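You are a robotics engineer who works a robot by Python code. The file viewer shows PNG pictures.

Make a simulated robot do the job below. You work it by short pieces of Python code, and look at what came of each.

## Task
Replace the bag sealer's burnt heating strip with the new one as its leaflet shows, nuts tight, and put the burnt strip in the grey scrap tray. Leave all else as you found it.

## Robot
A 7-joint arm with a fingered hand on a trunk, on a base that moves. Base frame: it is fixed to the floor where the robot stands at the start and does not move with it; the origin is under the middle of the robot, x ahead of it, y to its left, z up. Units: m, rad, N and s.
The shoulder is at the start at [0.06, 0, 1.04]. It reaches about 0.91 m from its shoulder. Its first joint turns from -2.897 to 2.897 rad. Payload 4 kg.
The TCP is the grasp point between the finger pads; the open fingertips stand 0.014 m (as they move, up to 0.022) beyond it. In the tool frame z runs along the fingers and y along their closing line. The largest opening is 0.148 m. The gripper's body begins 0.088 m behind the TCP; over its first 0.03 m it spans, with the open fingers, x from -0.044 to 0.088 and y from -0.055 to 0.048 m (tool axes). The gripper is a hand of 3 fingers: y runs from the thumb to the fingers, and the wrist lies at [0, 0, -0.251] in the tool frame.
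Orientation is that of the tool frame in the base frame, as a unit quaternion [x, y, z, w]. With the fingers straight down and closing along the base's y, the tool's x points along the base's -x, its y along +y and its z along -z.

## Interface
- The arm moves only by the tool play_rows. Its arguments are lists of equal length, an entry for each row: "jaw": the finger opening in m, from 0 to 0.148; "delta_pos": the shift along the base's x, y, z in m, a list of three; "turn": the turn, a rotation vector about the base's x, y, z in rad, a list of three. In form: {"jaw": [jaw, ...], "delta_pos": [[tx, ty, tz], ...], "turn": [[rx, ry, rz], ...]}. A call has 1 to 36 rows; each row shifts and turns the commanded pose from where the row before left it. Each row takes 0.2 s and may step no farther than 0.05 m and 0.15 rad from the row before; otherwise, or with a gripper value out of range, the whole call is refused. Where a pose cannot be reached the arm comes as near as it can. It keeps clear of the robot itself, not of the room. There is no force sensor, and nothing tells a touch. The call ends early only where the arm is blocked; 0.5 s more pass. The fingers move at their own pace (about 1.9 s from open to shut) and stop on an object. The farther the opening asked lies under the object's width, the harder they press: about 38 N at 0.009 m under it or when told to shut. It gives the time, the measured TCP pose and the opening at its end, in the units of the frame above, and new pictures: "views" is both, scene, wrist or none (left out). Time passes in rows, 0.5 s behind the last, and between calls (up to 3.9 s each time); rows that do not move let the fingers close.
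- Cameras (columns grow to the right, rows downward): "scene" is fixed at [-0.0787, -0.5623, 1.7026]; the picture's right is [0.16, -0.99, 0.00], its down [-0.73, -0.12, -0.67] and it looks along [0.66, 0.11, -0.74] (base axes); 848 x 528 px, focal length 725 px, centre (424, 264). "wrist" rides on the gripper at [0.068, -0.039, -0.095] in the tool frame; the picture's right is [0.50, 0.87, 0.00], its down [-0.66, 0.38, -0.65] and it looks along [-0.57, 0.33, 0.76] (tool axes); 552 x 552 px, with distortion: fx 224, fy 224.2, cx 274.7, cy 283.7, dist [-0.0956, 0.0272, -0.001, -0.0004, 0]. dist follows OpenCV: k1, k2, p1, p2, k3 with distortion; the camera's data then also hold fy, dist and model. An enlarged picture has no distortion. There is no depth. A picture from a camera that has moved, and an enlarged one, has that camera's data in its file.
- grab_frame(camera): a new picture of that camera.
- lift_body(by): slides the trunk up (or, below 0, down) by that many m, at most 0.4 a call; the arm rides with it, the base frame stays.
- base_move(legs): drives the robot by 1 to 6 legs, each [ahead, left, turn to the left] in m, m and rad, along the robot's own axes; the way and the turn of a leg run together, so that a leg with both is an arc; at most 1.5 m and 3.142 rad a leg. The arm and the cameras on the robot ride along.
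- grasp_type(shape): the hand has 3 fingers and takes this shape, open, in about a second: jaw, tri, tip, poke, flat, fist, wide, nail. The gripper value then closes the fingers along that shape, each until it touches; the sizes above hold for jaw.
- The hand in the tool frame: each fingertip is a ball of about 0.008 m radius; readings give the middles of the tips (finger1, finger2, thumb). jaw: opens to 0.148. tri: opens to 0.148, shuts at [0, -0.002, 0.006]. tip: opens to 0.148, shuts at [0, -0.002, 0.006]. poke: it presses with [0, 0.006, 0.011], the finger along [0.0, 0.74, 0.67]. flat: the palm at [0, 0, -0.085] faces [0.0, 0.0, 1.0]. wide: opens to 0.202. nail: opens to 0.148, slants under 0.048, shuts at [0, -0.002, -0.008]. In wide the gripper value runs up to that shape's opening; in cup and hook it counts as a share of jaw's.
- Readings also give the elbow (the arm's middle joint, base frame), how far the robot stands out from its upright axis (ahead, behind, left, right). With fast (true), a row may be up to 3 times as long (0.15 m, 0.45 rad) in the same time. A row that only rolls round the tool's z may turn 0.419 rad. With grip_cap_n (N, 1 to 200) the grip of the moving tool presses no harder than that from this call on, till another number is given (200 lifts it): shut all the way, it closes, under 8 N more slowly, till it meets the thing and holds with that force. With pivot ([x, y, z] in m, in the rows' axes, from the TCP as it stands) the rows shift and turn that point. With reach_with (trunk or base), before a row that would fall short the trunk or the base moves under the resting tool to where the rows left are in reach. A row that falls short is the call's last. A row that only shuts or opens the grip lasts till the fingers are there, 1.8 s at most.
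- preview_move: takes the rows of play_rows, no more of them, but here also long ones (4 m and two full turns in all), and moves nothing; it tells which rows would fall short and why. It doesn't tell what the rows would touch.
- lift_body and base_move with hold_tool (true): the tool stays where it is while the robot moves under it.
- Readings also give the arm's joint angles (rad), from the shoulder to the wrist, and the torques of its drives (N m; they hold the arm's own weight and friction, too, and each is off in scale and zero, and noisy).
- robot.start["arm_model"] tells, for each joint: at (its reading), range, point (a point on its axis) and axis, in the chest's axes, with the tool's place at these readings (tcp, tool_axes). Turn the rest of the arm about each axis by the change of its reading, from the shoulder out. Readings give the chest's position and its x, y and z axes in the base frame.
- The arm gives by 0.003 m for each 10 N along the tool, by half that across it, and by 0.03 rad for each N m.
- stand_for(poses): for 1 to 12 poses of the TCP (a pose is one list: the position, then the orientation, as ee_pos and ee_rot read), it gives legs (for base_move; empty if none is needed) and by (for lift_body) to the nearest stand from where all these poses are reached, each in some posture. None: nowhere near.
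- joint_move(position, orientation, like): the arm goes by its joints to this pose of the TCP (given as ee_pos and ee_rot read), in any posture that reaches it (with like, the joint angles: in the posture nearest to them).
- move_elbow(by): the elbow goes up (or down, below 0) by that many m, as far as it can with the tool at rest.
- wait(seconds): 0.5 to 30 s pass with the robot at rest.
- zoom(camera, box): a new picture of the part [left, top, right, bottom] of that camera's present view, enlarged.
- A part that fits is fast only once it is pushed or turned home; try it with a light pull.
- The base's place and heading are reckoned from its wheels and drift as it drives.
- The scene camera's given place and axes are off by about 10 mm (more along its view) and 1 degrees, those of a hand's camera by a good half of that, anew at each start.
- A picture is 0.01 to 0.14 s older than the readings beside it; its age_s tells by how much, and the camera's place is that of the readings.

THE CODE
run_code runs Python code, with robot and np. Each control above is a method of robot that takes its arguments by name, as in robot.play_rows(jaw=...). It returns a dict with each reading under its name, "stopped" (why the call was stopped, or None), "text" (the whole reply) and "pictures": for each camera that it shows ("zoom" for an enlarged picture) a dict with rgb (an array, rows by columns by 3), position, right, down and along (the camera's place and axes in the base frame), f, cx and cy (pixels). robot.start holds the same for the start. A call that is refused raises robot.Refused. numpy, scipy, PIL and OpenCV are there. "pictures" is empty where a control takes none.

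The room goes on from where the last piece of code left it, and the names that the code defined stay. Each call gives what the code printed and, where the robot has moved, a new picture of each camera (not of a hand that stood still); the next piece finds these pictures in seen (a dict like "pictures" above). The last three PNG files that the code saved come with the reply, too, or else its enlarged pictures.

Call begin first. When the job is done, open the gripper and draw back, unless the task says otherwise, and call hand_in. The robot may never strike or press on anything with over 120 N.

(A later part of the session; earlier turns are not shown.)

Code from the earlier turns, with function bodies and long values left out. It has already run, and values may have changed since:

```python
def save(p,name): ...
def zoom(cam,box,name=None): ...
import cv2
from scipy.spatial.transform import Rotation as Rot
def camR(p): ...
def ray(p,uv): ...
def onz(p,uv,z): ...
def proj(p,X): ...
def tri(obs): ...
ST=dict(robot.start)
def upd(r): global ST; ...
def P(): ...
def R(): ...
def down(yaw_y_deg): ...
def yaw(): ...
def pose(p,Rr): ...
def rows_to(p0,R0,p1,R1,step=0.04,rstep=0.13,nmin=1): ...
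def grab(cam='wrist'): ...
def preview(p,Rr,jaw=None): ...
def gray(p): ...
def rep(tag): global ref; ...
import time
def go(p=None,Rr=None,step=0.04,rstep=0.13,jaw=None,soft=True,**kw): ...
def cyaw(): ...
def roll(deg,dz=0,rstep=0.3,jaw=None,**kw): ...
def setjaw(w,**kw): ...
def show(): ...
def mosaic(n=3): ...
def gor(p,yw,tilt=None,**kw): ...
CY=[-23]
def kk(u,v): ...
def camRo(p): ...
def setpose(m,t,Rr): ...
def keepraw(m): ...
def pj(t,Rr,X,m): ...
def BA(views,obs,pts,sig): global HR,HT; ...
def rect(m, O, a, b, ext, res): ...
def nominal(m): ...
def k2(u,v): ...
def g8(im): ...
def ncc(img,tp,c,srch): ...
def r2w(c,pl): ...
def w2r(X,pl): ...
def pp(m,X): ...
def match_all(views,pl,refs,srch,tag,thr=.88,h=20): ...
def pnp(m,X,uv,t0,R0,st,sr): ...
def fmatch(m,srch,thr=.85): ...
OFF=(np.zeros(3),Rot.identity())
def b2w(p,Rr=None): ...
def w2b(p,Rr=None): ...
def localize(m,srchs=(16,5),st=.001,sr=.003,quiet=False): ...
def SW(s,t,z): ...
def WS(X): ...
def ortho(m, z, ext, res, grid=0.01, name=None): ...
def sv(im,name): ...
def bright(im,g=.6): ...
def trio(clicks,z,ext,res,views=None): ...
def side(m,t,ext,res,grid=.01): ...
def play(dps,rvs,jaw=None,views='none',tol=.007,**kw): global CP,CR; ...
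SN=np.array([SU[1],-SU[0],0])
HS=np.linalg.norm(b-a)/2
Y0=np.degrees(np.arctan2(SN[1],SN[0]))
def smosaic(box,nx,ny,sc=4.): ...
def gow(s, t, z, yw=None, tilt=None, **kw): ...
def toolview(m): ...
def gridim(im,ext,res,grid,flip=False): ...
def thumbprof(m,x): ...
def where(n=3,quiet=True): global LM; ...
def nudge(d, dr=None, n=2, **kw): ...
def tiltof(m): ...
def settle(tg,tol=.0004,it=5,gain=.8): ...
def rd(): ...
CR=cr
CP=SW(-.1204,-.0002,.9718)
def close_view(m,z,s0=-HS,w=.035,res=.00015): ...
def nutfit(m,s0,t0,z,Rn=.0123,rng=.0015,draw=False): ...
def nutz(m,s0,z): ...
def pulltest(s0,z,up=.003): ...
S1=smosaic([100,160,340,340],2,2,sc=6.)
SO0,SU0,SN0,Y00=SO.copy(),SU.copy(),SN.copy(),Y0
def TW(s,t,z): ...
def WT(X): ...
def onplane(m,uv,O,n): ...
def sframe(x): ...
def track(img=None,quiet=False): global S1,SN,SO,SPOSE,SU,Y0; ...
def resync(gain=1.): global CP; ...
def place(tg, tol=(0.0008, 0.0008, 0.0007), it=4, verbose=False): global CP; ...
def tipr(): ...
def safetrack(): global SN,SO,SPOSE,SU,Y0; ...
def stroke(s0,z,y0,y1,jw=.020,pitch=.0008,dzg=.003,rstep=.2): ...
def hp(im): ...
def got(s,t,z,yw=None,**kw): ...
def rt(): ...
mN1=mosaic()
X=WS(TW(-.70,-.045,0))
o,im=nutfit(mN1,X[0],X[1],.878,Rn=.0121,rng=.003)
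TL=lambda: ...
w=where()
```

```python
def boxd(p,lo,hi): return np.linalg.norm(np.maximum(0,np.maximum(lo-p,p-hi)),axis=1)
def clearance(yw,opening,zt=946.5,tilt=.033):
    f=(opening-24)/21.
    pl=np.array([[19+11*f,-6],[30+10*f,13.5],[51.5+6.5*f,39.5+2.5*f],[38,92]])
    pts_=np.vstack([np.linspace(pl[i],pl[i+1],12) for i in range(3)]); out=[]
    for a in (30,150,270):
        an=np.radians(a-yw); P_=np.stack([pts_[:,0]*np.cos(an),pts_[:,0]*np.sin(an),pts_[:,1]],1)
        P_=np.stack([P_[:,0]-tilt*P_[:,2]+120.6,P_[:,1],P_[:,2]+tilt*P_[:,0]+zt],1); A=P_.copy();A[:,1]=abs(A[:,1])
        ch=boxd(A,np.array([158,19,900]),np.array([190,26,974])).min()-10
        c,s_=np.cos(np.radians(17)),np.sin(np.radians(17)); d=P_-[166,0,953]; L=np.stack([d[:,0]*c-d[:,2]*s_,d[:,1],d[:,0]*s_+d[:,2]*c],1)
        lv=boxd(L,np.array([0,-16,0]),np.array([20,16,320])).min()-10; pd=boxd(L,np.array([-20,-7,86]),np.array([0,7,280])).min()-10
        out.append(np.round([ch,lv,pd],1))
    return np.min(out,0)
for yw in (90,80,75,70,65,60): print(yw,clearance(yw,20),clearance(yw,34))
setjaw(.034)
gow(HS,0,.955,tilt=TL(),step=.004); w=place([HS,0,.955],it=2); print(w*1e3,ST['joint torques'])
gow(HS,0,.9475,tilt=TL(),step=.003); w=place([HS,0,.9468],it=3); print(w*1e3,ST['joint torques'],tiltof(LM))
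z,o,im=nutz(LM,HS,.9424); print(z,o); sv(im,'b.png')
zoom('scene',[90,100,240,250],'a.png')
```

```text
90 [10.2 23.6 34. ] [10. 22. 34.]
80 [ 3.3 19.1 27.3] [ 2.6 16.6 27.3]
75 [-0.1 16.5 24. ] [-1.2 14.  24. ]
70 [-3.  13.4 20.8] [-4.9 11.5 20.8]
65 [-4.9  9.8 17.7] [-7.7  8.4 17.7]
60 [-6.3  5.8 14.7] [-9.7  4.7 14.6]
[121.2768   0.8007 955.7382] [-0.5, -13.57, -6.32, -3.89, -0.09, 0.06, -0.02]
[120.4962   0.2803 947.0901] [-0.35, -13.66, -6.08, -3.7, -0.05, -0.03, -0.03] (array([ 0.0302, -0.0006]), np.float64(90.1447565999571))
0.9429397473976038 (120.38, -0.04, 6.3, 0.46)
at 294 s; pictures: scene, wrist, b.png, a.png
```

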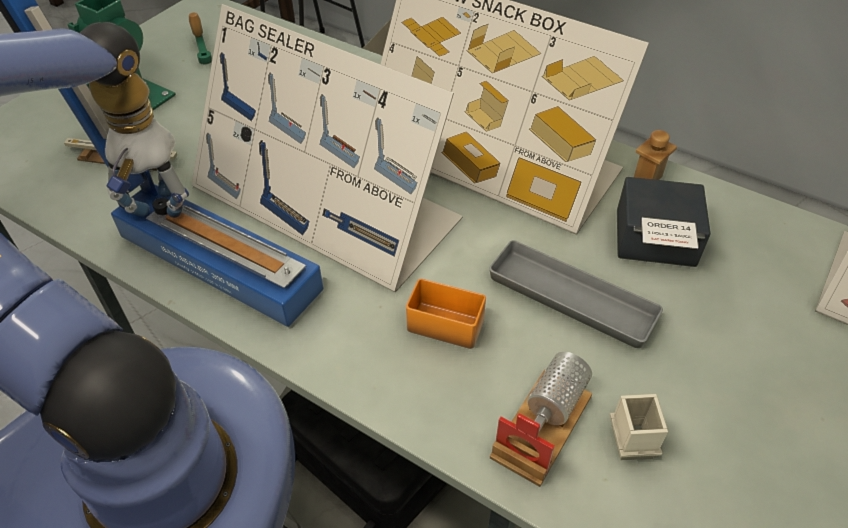

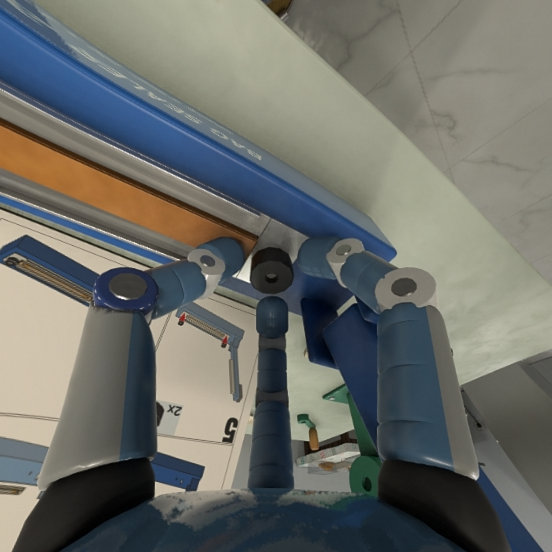

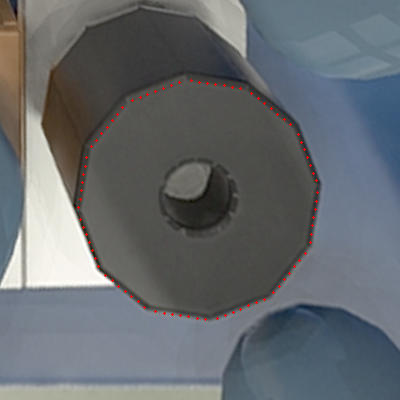

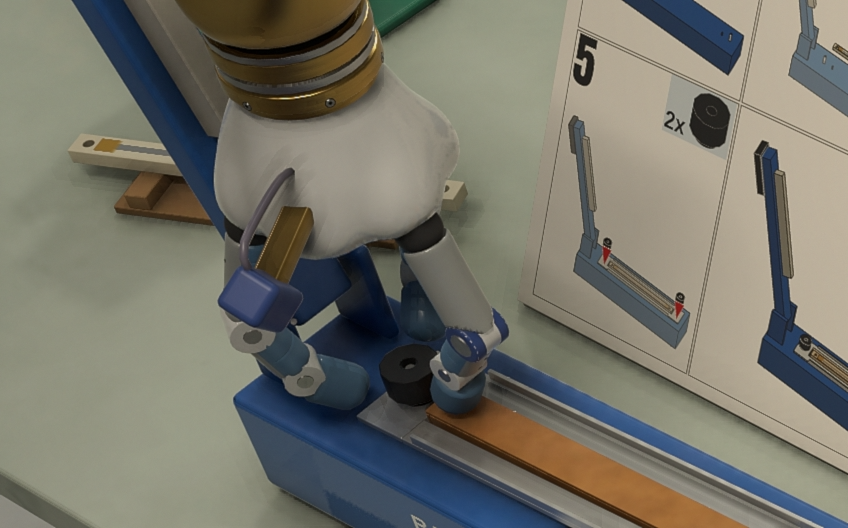

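```python
def rl(d,**kw): roll(d,**kw); CY[0]+=d
def tq(): return ST['joint torques'][-3:]
rl(-14,rstep=.06); w=place([HS,0,.9466],it=2); print(w*1e3,tq(),tiltof(LM))
setjaw(.014,grip_cap_n=45); ims=[]
for d in (0,9,10,10):
    if d: rl(d,rstep=.06)
    w=where(); o,im=nutfit(LM,HS,0,.9426); print(w*1e3,'yaw %.1f'%tiltof(LM)[1],o,tq(),ST['grip_width'],tipr()); ims.append(im)
setjaw(.034); w=where(); o,im=nutfit(LM,HS,0,.9426); print(w*1e3,o,tq()); safetrack()
sv(np.hstack(ims),'b.png'); zoom('scene',[90,100,240,250],'a.png')
```

```text
[121.1116   0.3295 947.1716] [-0.05, 0.03, -0.02] (array([ 0.0312, -0.0058]), np.float64(76.42795925177329))
[121.1889   0.3011 946.2339] yaw 76.4 (120.52, 0.31, 6.4, 0.25) [-0.63, 0.16, -0.05] 0.0203 [17.4614 16.1697 16.7012]
[121.3729   0.0001 945.9813] yaw 85.3 (120.73, 0.13, 11.9, 0.24) [-0.7, 0.37, -0.11] 0.0209 [15.5039 16.3135 16.7012]
[121.1268  -0.0756 945.9093] yaw 95.0 (120.28, 0.11, 23.9, 0.24) [-0.79, 0.32, -0.13] 0.0209 [15.5039 16.3135 16.7012]
[121.062   -0.2181 946.3296] yaw 105.0 (120.53, 0.28, 4.5, 0.22) [-0.99, 0.02, -0.11] 0.0209 [15.5039 16.3135 16.7012]
[120.0943  -0.4246 948.8306] (120.64, 0.2, 3.2, 0.53) [0.02, -0.1, 0.0]
at 302 s; pictures: scene, wrist, b.png, a.png
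```

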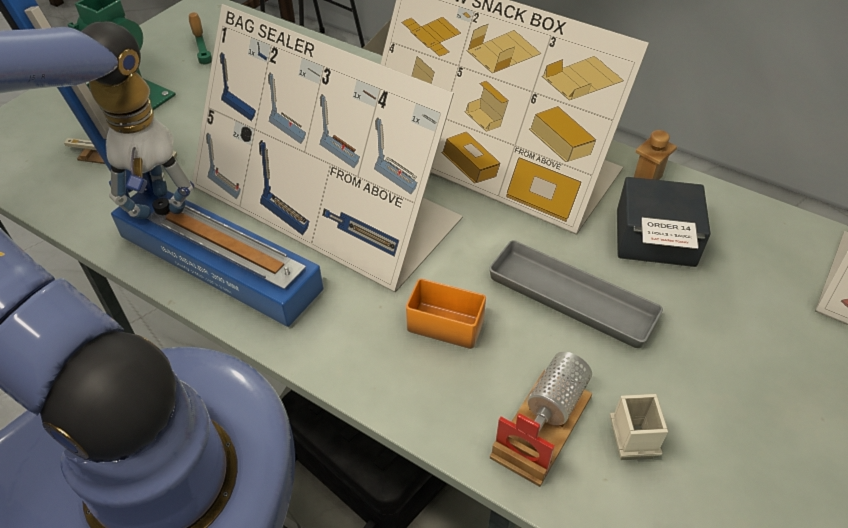

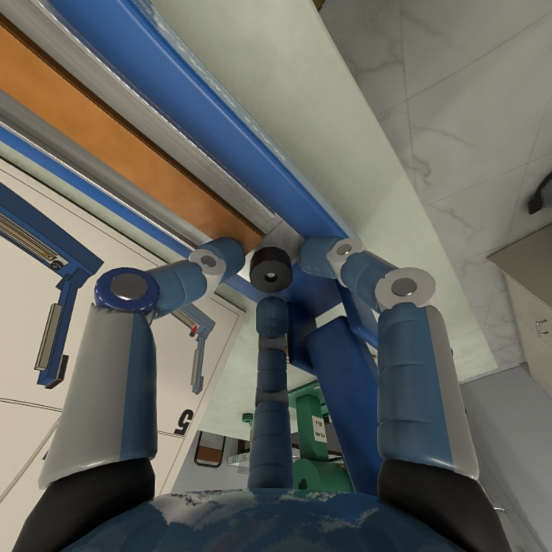

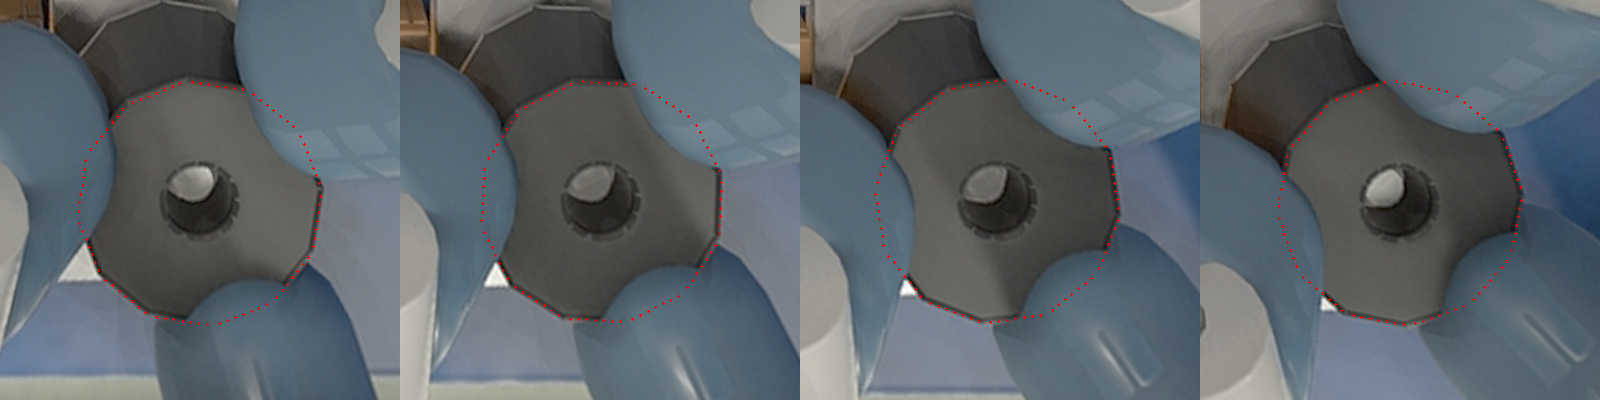

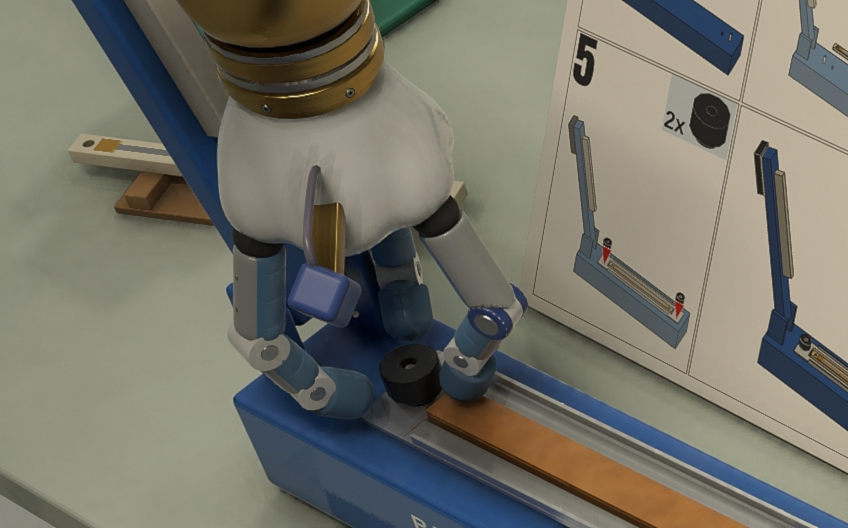

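```python
def relyaw(): return CY[0]-Y0+np.degrees(OFF[1].as_rotvec()[2])
def strokeL(z,sg=1,half=15,jw=.0195,dzg=.0035,cap=40):
    rl(90-sg*half-relyaw(),rstep=.15)
    w=place([HS,0,max(z+dzg,.9465)],tol=(.0009,.0009,.0009),it=3)
    z,o,im=nutz(LM,HS,z)
    if o[3]<.3 or np.hypot(o[0]-HS*1e3,o[1])>2: raise RuntimeError('nut lost %s'%(o,))
    setjaw(jw,grip_cap_n=cap); r0=tipr()
    if r0.min()<14.5 or r0.max()>23: setjaw(.034); raise RuntimeError('odd grip %s'%r0)
    rl(2*sg*half,rstep=.12); t_=tq(); r1=tipr(); setjaw(.034)
    print('tcp',np.round(w*1e3,1),'nut z %.2f'%(z*1e3),o,'tq',t_,np.round(r0,1),np.round(r1,1))
    if np.hypot(t_[0],t_[1])>1.7: raise RuntimeError('side load')
    return z,im
totL=27; z=.9426; t0=time.time()
for i in range(8):
    z,im=strokeL(z); totL+=29
safetrack(); print(time.time()-t0,totL); sv(im,'a.png')
```

```text
tcp [120.8   0.3 947.2] nut z 943.01 (120.7, 0.0, 3.6, 0.38) tq [0.81, -0.75, -0.09] [17.2 17.2 16.8] [16.4 18.  16.8]
tcp [120.8  -0.4 946.3] nut z 942.88 (120.84, -0.04, 4.7, 0.37) tq [-0.39, 0.62, -0.08] [15.6 18.5 17.6] [16.4 18.2 17.6]
tcp [120.5   0.1 946.3] nut z 943.02 (120.38, 0.05, 29.3, 0.38) tq [-0.81, -0.03, -0.03] [17.3 16.6 18. ] [17.3 17.2 17.1]
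tcp [120.4   0.  945.8] nut z 943.14 (120.8, -0.08, 28.3, 0.39) tq [-0.02, -0.04, -0.02] [15.7 17.1 17.4] [16.2 16.9 17. ]
tcp [121.2   0.3 946.2] nut z 943.36 (120.31, 0.05, 24.3, 0.37) tq [-0.74, -0.48, -0.06] [16.9 16.1 17.7] [16.9 17.8 17.3]
tcp [120.3   0.2 947. ] nut z 943.36 (120.47, 0.04, 23.2, 0.42) tq [0.26, -0.99, -0.06] [16.6 17.4 17.1] [16.6 17.9 17.1]
tcp [120.4   0.6 946.1] nut z 943.32 (120.31, 0.1, 23.9, 0.37) tq [-0.03, 0.08, 0.0] [18.5 17.7 17.5] [18.  16.9 17.5]
tcp [120.7   0.3 946.3] nut z 943.38 (120.75, -0.05, 22.0, 0.36) tq [-0.04, -0.22, -0.05] [17.8 16.1 17.3] [17.5 18.  17.3]
186.44327592849731 259
at 346 s; pictures: scene, wrist, a.png
```

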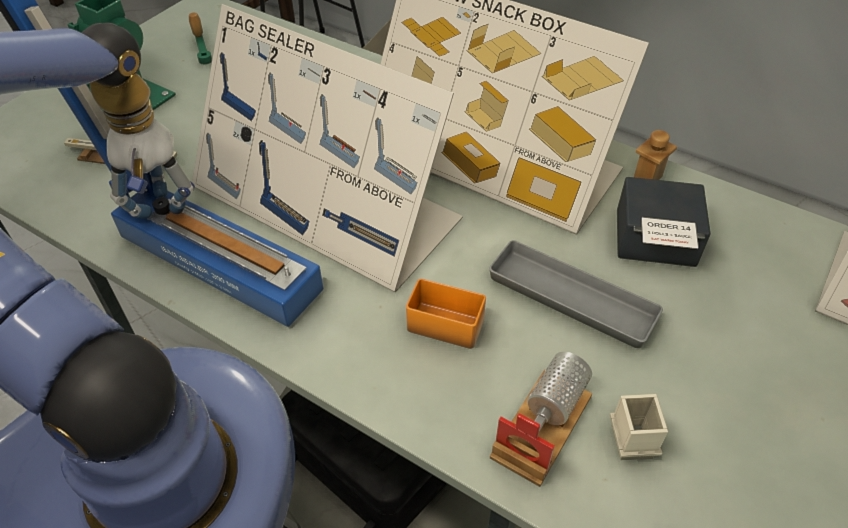

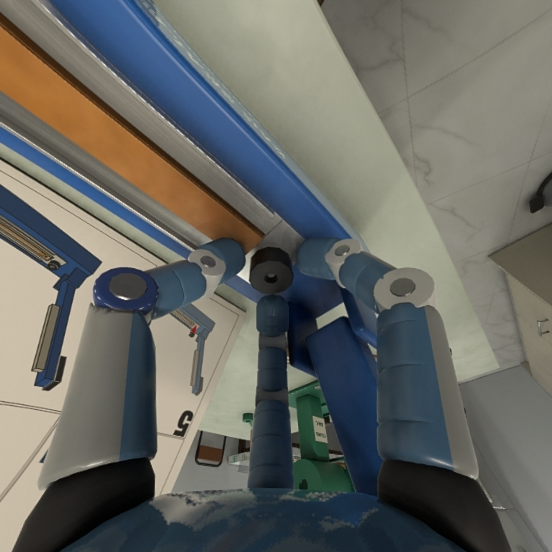

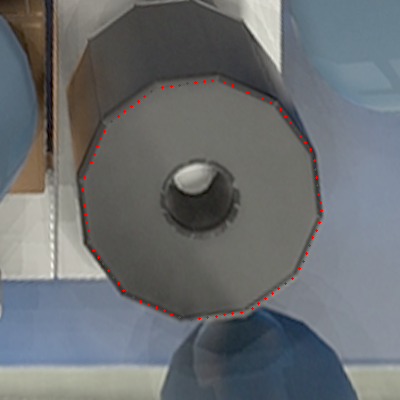

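```python
for i in range(16):
    z,im=strokeL(z); totL+=28.5
    if i%8==7: safetrack()
print(totL); sv(im,'a.png')
```

```text
tcp [120.7   0.9 946.2] nut z 943.75 (120.36, 0.21, 21.0, 0.37) tq [0.21, -0.15, -0.04] [16.5 16.2 17.9] [17.3 16.2 17.9]
tcp [120.3   0.1 947. ] nut z 943.38 (120.48, 0.09, 19.9, 0.37) tq [0.1, 0.16, -0.06] [17.1 17.3 16.7] [17.1 17.3 16.7]
tcp [120.8   0.7 947.6] nut z 943.67 (120.45, -0.07, 19.5, 0.44) tq [-0.08, -0.03, -0.05] [17.2 17.6 18.4] [17.2 17.6 18.8]
tcp [120.5   0.1 947.4] nut z 943.80 (120.6, -0.07, 18.0, 0.4) tq [0.1, -0.13, -0.01] [17.  16.4 16.8] [17.  16.4 17. ]
tcp [120.6  -0.7 948. ] nut z 943.82 (120.38, 0.06, 18.4, 0.36) tq [-0.08, 0.57, -0.02] [15.6 17.4 17.4] [15.6 17.4 17.7]
tcp [120.3   0.3 947.3] nut z 943.95 (120.64, -0.04, 16.2, 0.44) tq [0.17, -0.03, -0.06] [18.5 18.1 17. ] [18.5 18.1 17. ]
tcp [121.   -0.4 948.2] nut z 944.02 (120.59, -0.07, 12.7, 0.41) tq [0.4, 0.76, -0.07] [17.1 16.5 16.4] [16.7 17.2 16.4]
tcp [119.8  -0.1 947.7] nut z 944.02 (120.74, -0.05, 6.7, 0.41) tq [-0.7, -0.64, -0.07] [17.  16.9 17.2] [17.  16.9 16. ]
tcp [120.3   0.1 947.1] nut z 944.02 (120.81, -0.06, 6.1, 0.36) tq [0.25, 0.05, -0.06] [17.2 18.3 16.2] [16.1 18.3 16.4]
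tcp [120.9  -0.5 947.7] nut z 943.97 (120.1, 0.14, 6.6, 0.37) tq [-0.12, 0.7, -0.02] [16.2 18.6 17.7] [17.5 18.6 17.7]
tcp [120.5  -0.  947.5] nut z 944.29 (120.73, -0.09, 3.3, 0.36) tq [-0.7, 0.04, -0.03] [17.9 17.8 16.3] [17.9 17.8 16.3]
tcp [120.5   0.4 947.2] nut z 944.30 (120.43, 0.04, 1.6, 0.37) tq [0.1, -0.24, -0.04] [16.1 17.3 17.1] [16.1 17.1 17.1]
tcp [119.9  -0.2 947.4] nut z 944.24 (120.79, -0.03, 2.6, 0.37) tq [0.0, 0.85, -0.06] [16.9 17.9 17.2] [17.6 16.8 17.2]
tcp [120.9  -0.8 947.6] nut z 944.50 (120.4, 0.01, 2.4, 0.36) tq [-0.12, -0.44, -0.03] [16.6 17.  16. ] [15.6 18.1 16.5]
tcp [119.3  -0.7 948.3] nut z 944.54 (120.39, 0.04, 0.3, 0.37) tq [0.32, 0.26, -0.02] [16.9 17.9 16.3] [16.8 16.8 16.3]
tcp [119.7   0.1 947.3] nut z 944.51 (120.44, 0.04, 27.4, 0.37) tq [0.08, 0.29, -0.03] [17.4 18.3 16.2] [19.3 18.3 16.2]
715.0
at 438 s; pictures: scene, wrist, a.png
```

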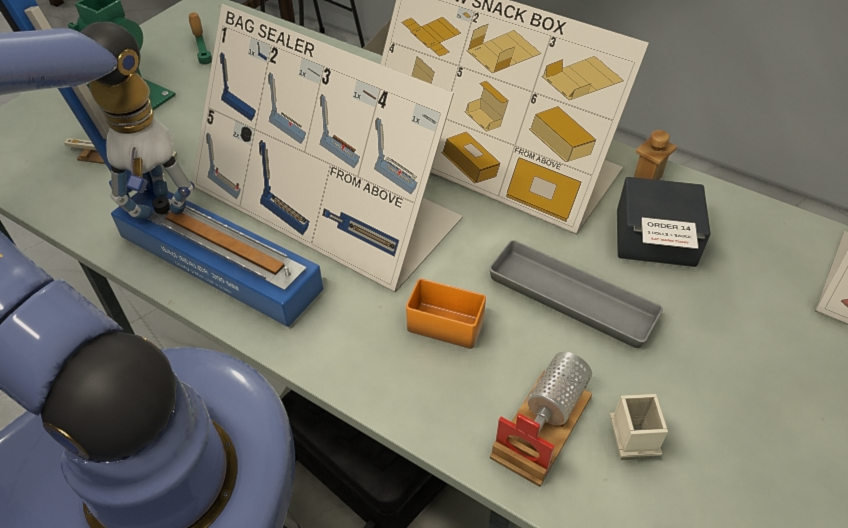

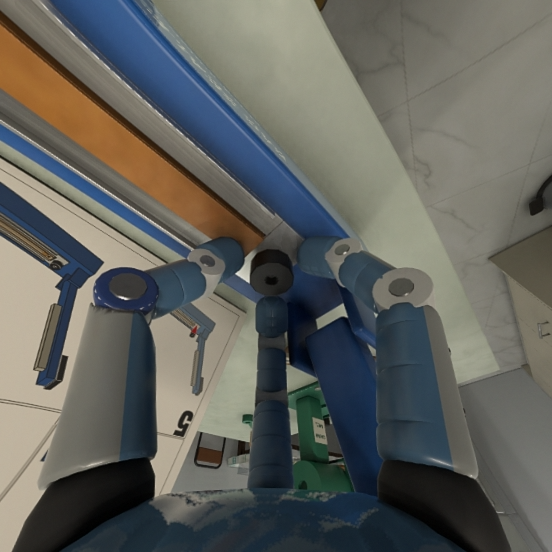

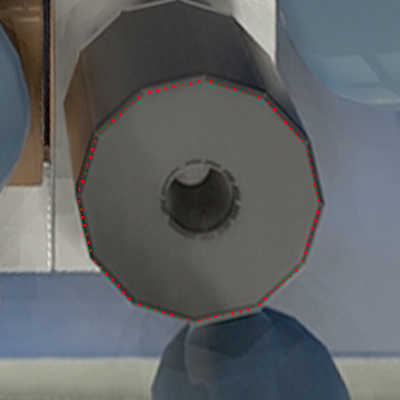

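```python
def unscrewL(n):
    global z,totL,im
    for i in range(n):
        z0=z; z,im=strokeL(z,dzg=.003); totL+=28.5
        if i%8==7: safetrack()
        if z<z0-.0008: print('dropped'); break
    print(totL); sv(im,'a.png')
unscrewL(20)
```

```text
tcp [120.    0.4 947.5] nut z 944.58 (120.43, 0.02, 26.5, 0.37) tq [-0.41, -0.38, -0.03] [18.  16.5 16.7] [18.  18.3 16.7]
tcp [120.   -0.5 948.3] nut z 944.76 (120.46, 0.02, 23.0, 0.37) tq [0.12, 0.02, -0.01] [17.2 17.6 16.2] [17.2 17.3 16.2]
tcp [119.7   0.  948. ] nut z 944.99 (120.31, 0.05, 22.5, 0.37) tq [-0.31, -0.19, -0.01] [18.2 17.9 16.9] [18.2 17.4 16.1]
tcp [120.2  -1.9 948.3] nut z 944.73 (120.43, -0.0, 19.9, 0.36) tq [0.16, -0.28, -0.05] [16.  18.2 17.3] [16.  18.2 17.3]
tcp [120.6   0.1 948.3] nut z 945.00 (120.33, 0.04, 21.0, 0.37) tq [-0.19, 0.67, -0.01] [17.8 16.9 18. ] [16.3 16.9 18. ]
tcp [120.3   0.6 947.4] nut z 945.02 (120.34, 0.06, 19.8, 0.37) tq [-0.66, 0.29, -0.1] [17.  17.4 16.8] [18.  17.8 16.8]
tcp [120.2   0.  948.2] nut z 945.11 (120.38, 0.05, 20.0, 0.36) tq [0.32, -0.02, -0.01] [17.4 17.4 17.2] [17.8 17.  17.2]
tcp [119.9  -0.1 948.1] nut z 945.17 (120.36, 0.06, 19.6, 0.38) tq [0.03, 0.21, -0.03] [17.3 18.  16.2] [17.3 18.  17.5]
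tcp [120.6  -0.4 948. ] nut z 945.16 (120.39, 0.06, 18.4, 0.37) tq [0.85, -0.51, -0.07] [19.2 18.3 18.1] [17.  18.1 18.1]
tcp [121.3   0.1 948.5] nut z 945.45 (120.24, -0.01, 16.8, 0.37) tq [0.2, -0.26, -0.07] [15.8 16.9 18. ] [16.  17.6 18. ]
tcp [120.8  -0.  947.8] nut z 945.54 (120.33, 0.07, 18.9, 0.37) tq [0.25, 0.84, -0.05] [16.7 18.4 17.5] [16.7 18.2 17.5]
tcp [120.1  -0.  949.2] nut z 945.63 (120.42, -0.03, 16.8, 0.4) tq [0.04, -0.17, -0.03] [17.7 19.2 16.9] [16.2 19.2 16.9]
tcp [120.   -0.1 948.1] nut z 945.46 (120.95, -0.08, 11.8, 0.36) tq [0.18, 0.02, -0.06] [17. 17. 16.] [16.8 17.6 16. ]
tcp [120.1  -0.1 948.6] nut z 945.64 (120.15, 0.11, 9.8, 0.36) tq [-0.42, -0.52, 0.02] [16.7 17.8 17.7] [16.7 16.7 17.7]
tcp [120.8  -0.7 948.9] nut z 945.82 (120.17, 0.1, 8.9, 0.36) tq [-0.5, -0.65, -0.01] [16.2 17.2 16.7] [16.2 17.9 16.1]
tcp [120.8   0.7 948. ] nut z 945.86 (120.19, 0.11, 7.5, 0.35) tq [-0.28, 0.78, -0.05] [17.2 17.1 16.7] [16.8 17.1 16.7]
tcp [121.2  -0.1 949.6] nut z 946.10 (120.74, -0.07, 5.1, 0.37) tq [-0.07, -0.16, 0.03] [16.8 16.9 16.7] [17.  16.9 17.9]
tcp [121.1  -0.8 949.3] nut z 945.99 (120.85, -0.03, 3.2, 0.37) tq [0.19, -0.24, -0.02] [16.7 18.  17.5] [16.7 18.  17. ]
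tcp [120.7   0.3 949.3] nut z 946.24 (120.77, -0.03, 4.1, 0.41) tq [-0.03, 0.43, -0.01] [17.1 18.3 18.2] [16.2 18.3 18.2]
tcp [120.7   0.6 949.9] nut z 946.38 (120.52, -0.06, 2.9, 0.44) tq [-0.39, 0.08, -0.02] [18.  16.7 18.4] [18.  16.7 18.4]
1285.0
at 557 s; pictures: scene, wrist, a.png
```

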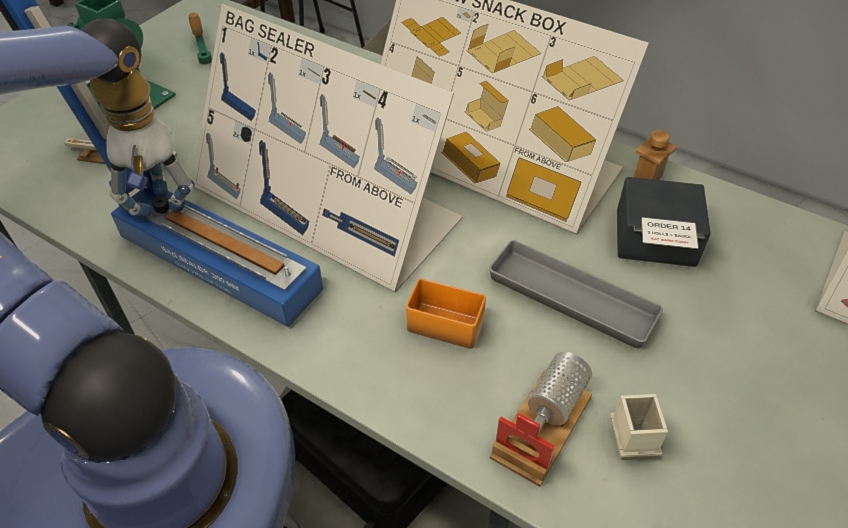

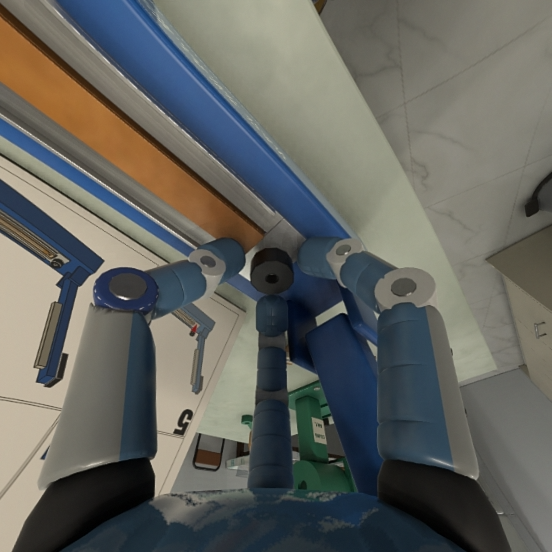

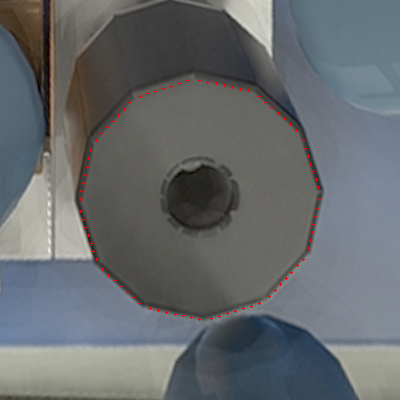

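```python
unscrewL(14)
```

```text
tcp [120.1   0.5 949.6] nut z 946.26 (120.5, -0.05, 1.4, 0.36) tq [0.26, 0.05, -0.04] [17.9 17.8 17.5] [18.6 17.1 18.6]
tcp [120.4  -0.1 949.8] nut z 946.45 (120.51, 0.0, 29.5, 0.38) tq [-0.1, 0.61, -0.03] [17.  17.6 17. ] [16.6 17.3 17. ]
tcp [121.1  -0.  948.9] nut z 946.45 (120.61, 0.01, 25.7, 0.39) tq [-0.03, -0.52, -0.06] [16.5 17.4 17.5] [16.3 17.4 17.5]
tcp [120.6   0.4 949.3] nut z 946.50 (120.5, 0.01, 24.5, 0.39) tq [0.01, -0.05, -0.07] [17.6 16.9 16.8] [17.6 17.  17.8]
tcp [120.9  -0.3 949.2] nut z 946.53 (120.37, 0.05, 21.8, 0.37) tq [-0.8, 0.32, -0.05] [17.2 15.6 17.2] [17.2 16.9 17. ]
tcp [121.2  -0.1 949.6] nut z 946.71 (120.58, -0.0, 21.6, 0.38) tq [0.17, -0.12, -0.04] [16.8 17.1 18.2] [16.5 17.1 16.7]
tcp [121.4   0.3 950.5] nut z 947.14 (120.67, -0.11, 21.2, 0.43) tq [0.16, 0.0, 0.01] [16.4 19.1 18.1] [16.4 17.6 17.2]
tcp [121.2   0.1 949.4] nut z 946.75 (120.86, -0.07, 20.5, 0.36) tq [-0.29, -0.04, -0.04] [17.5 16.8 16.8] [17.5 16.8 17.1]
tcp [120.9   0.4 949.1] nut z 946.86 (120.17, 0.11, 20.5, 0.38) tq [-0.11, 0.02, -0.01] [17.  17.9 17.6] [17.  17.9 15.2]
tcp [120.8  -0.5 949.5] nut z 947.02 (120.62, -0.07, 21.7, 0.38) tq [0.13, 0.22, -0.01] [16.  17.  17.5] [16.  17.3 17.5]
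tcp [120.2  -0.3 950. ] nut z 946.44 (120.54, -0.03, 22.5, 0.35) tq [-0.19, -0.01, -0.01] [15.9 17.3 16.6] [15.9 17.3 18.4]
tcp [120.3   0.8 949.3] nut z 946.63 (120.16, 0.02, 22.2, 0.42) tq [-0.12, 0.18, 0.0] [17.1 17.8 17.2] [18.2 18.3 17.2]
tcp [119.9   0.6 950.2] nut z 946.74 (120.17, 0.08, 22.7, 0.41) tq [-0.03, 0.2, 0.0] [17.6 16.9 16.7] [17.  17.7 16.7]
tcp [119.7  -0.9 949.8] nut z 946.21 (120.51, 0.05, 26.2, 0.36) tq [-0.61, -0.47, 0.01] [15.9 19.  16.6] [17.3 19.  16.6]
1684.0
at 636 s; pictures: scene, wrist, a.png
```

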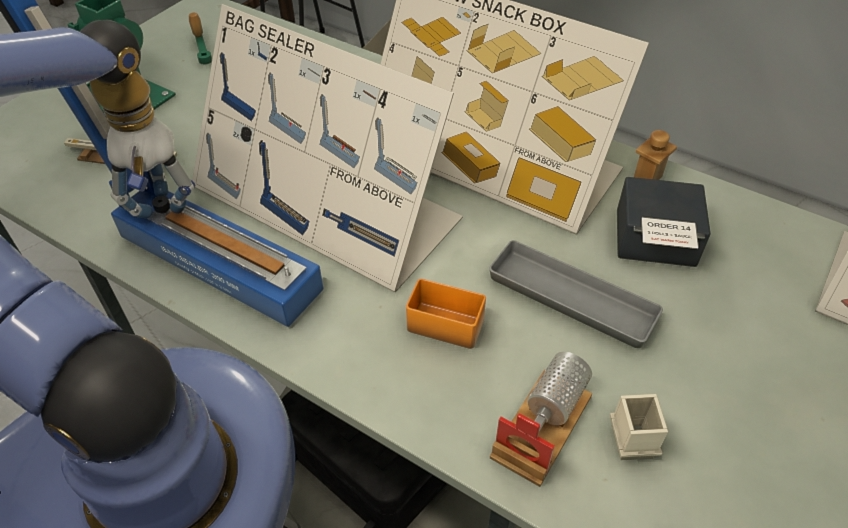

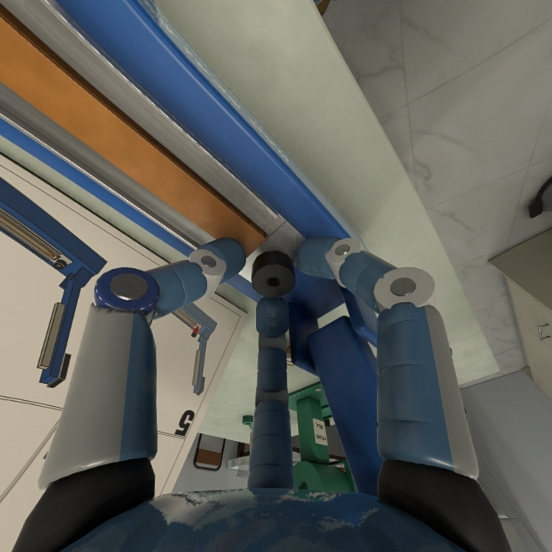

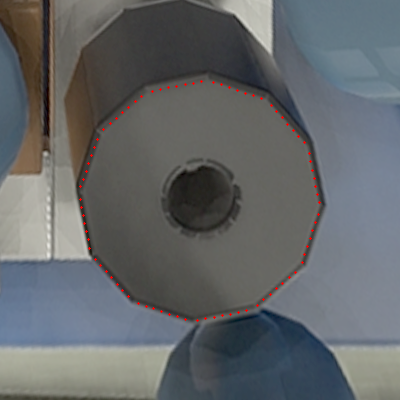

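```python
rl(90-relyaw(),rstep=.12); w=place([HS,0,.9482],it=3); z,o,im=nutz(LM,HS,z); print(w*1e3,z,o)
setjaw(.0205,grip_cap_n=6); print(tipr())
nudge([0,0,.003],n=3); w=where(); z2,o,im=nutz(LM,HS,z+.0025); print(w*1e3,WS(CP)*1e3,z2,o,ST['joint torques'])
sv(im,'a.png')
```

```text
[120.424   -0.0402 948.6212] 0.946708086945942 (120.2, 0.29, 5.0, 0.39)
[18.5809 18.1276 17.6011]
[120.7422  -0.2981 951.9112] [120.4368  -0.2759 951.6986] 0.9506159774212866 (120.93, -0.07, 5.8, 0.25) [-0.77, -13.94, -6.55, -3.08, 0.03, -0.08, -0.05]
at 640 s; pictures: scene, wrist, a.png
```

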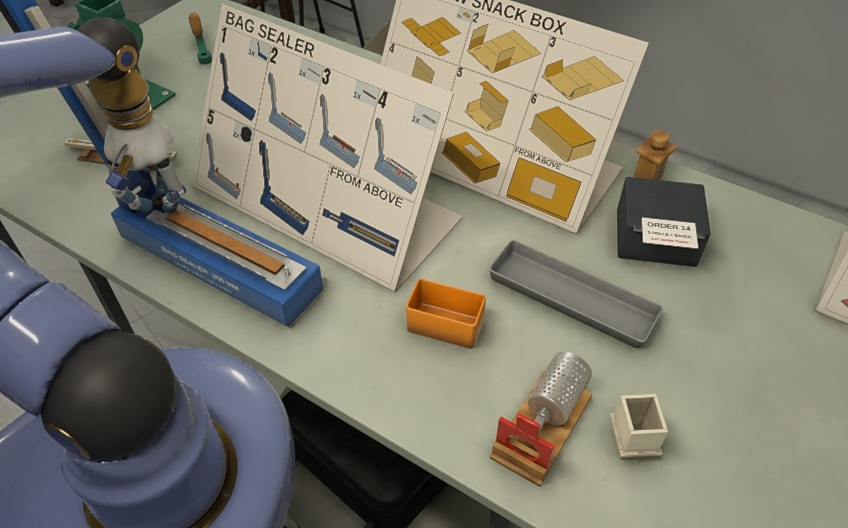

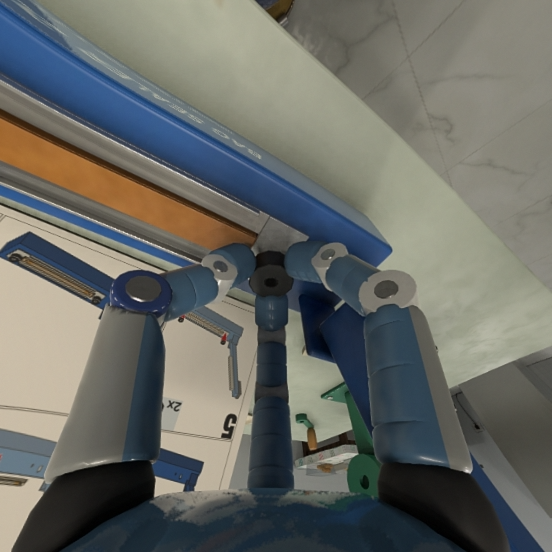

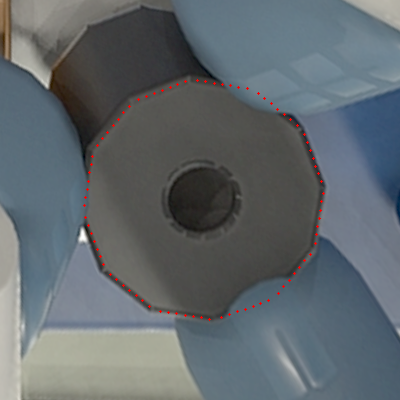

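```python
nudge([0,0,.018],n=9); nudge([0,0,.01],n=3); w=where(); m_nutL=LM; print(w*1e3,tipr())
gow(.05,0,1.0,step=.02); safetrack(); got(-.15,0,1.03,30,step=.03); got(-.45,-.02,1.03,step=.03)
print(preview(TW(-.765,-.045,1.0),CR),preview(TW(-.765,-.045,.879),CR))
got(-.765,-.045,1.0,step=.03); got(-.765,-.045,.90,step=.02); show(); print(rt(),tipr())
```

```text
[119.7904   0.3933 979.4565] [16.9685 17.8059 17.7011]
every row is in reach
fingertips at the last pose, as now bent (base frame): [[0.238, -0.834, 0.995], [0.242, -0.865, 0.995], [0.214, -0.852, 0.995]] every row is in reach
fingertips at the last pose, as now bent (base frame): [[0.238, -0.834, 0.874], [0.242, -0.865, 0.874], [0.214, -0.852, 0.874]]
t 656.0 pos [ 0.2311 -0.8499  0.9011] err mm [-0.8962 -0.6891  1.1   ] rerr [0.011  0.0062 0.0101] yaw 6.2 w 0.0219 q [0.724, 1.244, -0.991, 1.012, 0.958, 1.306, -2.068]
[-765.9979  -45.5313  901.1   ] [16.9685 17.8059 17.7011]
at 656 s; pictures: scene, wrist, 2271_zoom.png, 2272_zoom.png, 2273_zoom.png
```

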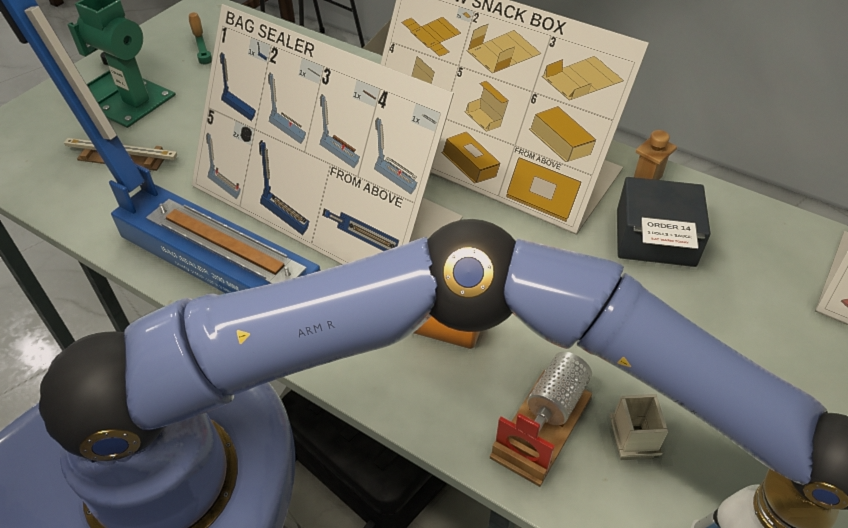

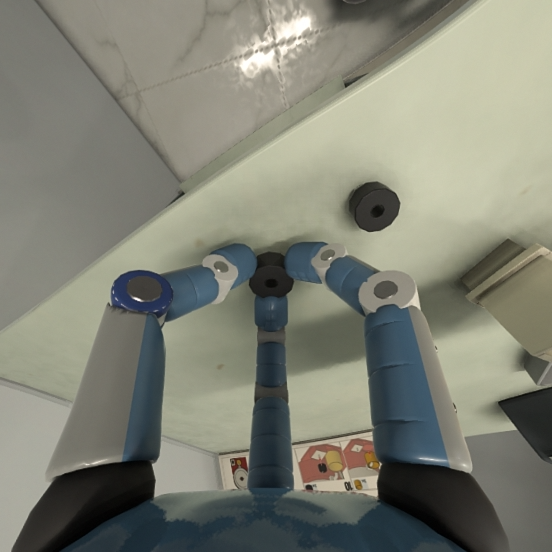

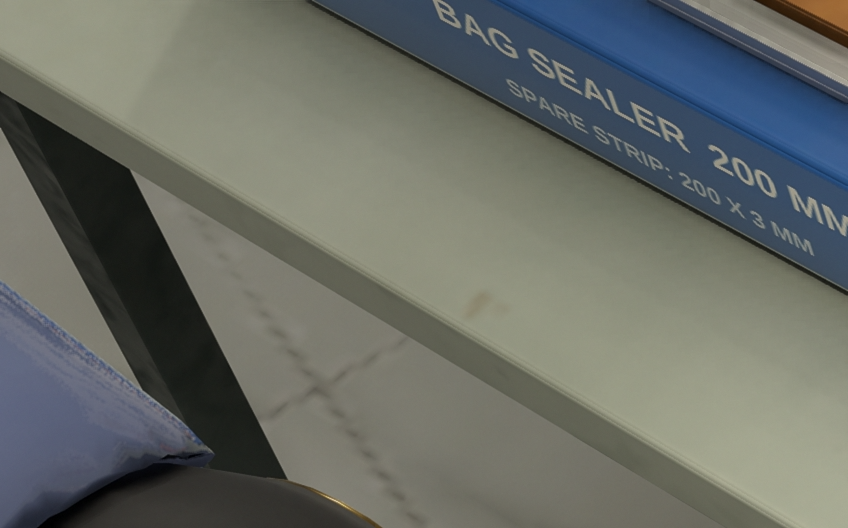

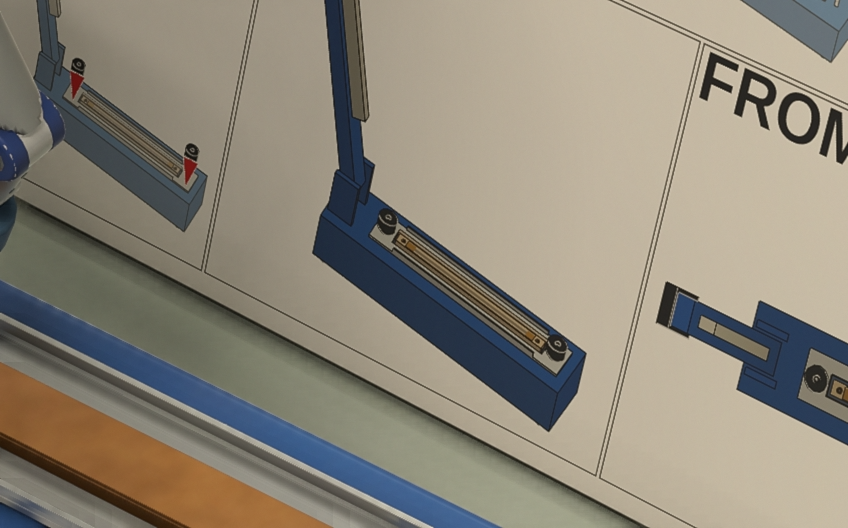

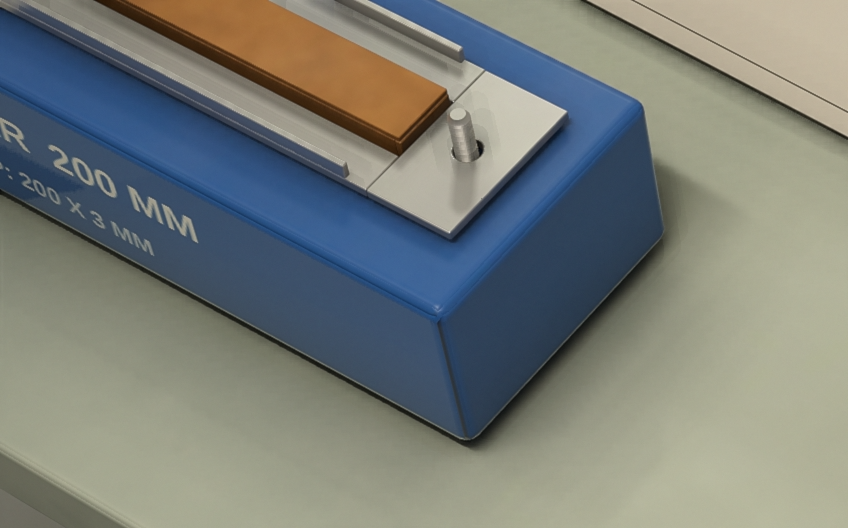

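```python
got(-.765,-.045,.8782,step=.003); print(rt(),ST['joint torques'])
setjaw(.036); got(-.765,-.045,.93,step=.01); print(rt())
mN2=mosaic(); keepraw(mN2); nominal(mN2)
X=WS(TW(-.765,-.045,0)); o,im=nutfit(mN2,X[0],X[1],.878,Rn=.0121,rng=.003); print(o,WT(SW(o[0]*1e-3,o[1]*1e-3,0))); sv(im,'b.png')
got(-.74,-.045,1.01); got(-.4,-.02,1.04); got(-.1,0,1.03); upd(robot.move_elbow(by=0.05))
def resyncR(gain=1.):
    global CR
    Rm=OFF[1].inv()*LM['T'][1]; CR=Rot.from_rotvec(gain*(Rm*CR.inv()).as_rotvec())*CR
gow(-.02,0,1.02,60); w=where(quiet=False); resync(); resyncR(.8); gow(-.02,0,1.02,60); setjaw(.12); w=where(quiet=False); track()
mF=LM
sv(bright(np.vstack([ortho(v,.9245,[-.18,.2,-.05,.05],.0002) for v in (LM,S1)])),'a.png')
```

```text
[-764.1025  -45.9524  880.5   ] [-0.93, -20.55, -5.25, -3.78, -0.08, -0.07, -0.08]
[-764.2187  -45.2407  930.2   ]
(-766.28, -59.41, 6.1, 0.54) [-0.7651 -0.044   0.    ]
loc n 60 med 0.08 sd mm [0.1976 0.2552 0.2752] TCP [ 0.5855 -0.1877  1.0201] -cmd mm [0.6809 1.2882 0.1238] rot [0.0081 0.0119 0.0042]
loc n 92 med 0.08 sd mm [0.1066 0.1041 0.1381] TCP [ 0.5849 -0.1895  1.0206] -cmd mm [ 0.0322 -0.4425  0.5581] rot [0.0005 0.0013 0.0038]
sealer ds 2.00 dt 3.12 mm, 0.92 deg; n 20, med px 0.08
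at 673 s; pictures: scene, wrist, b.png, a.png
```

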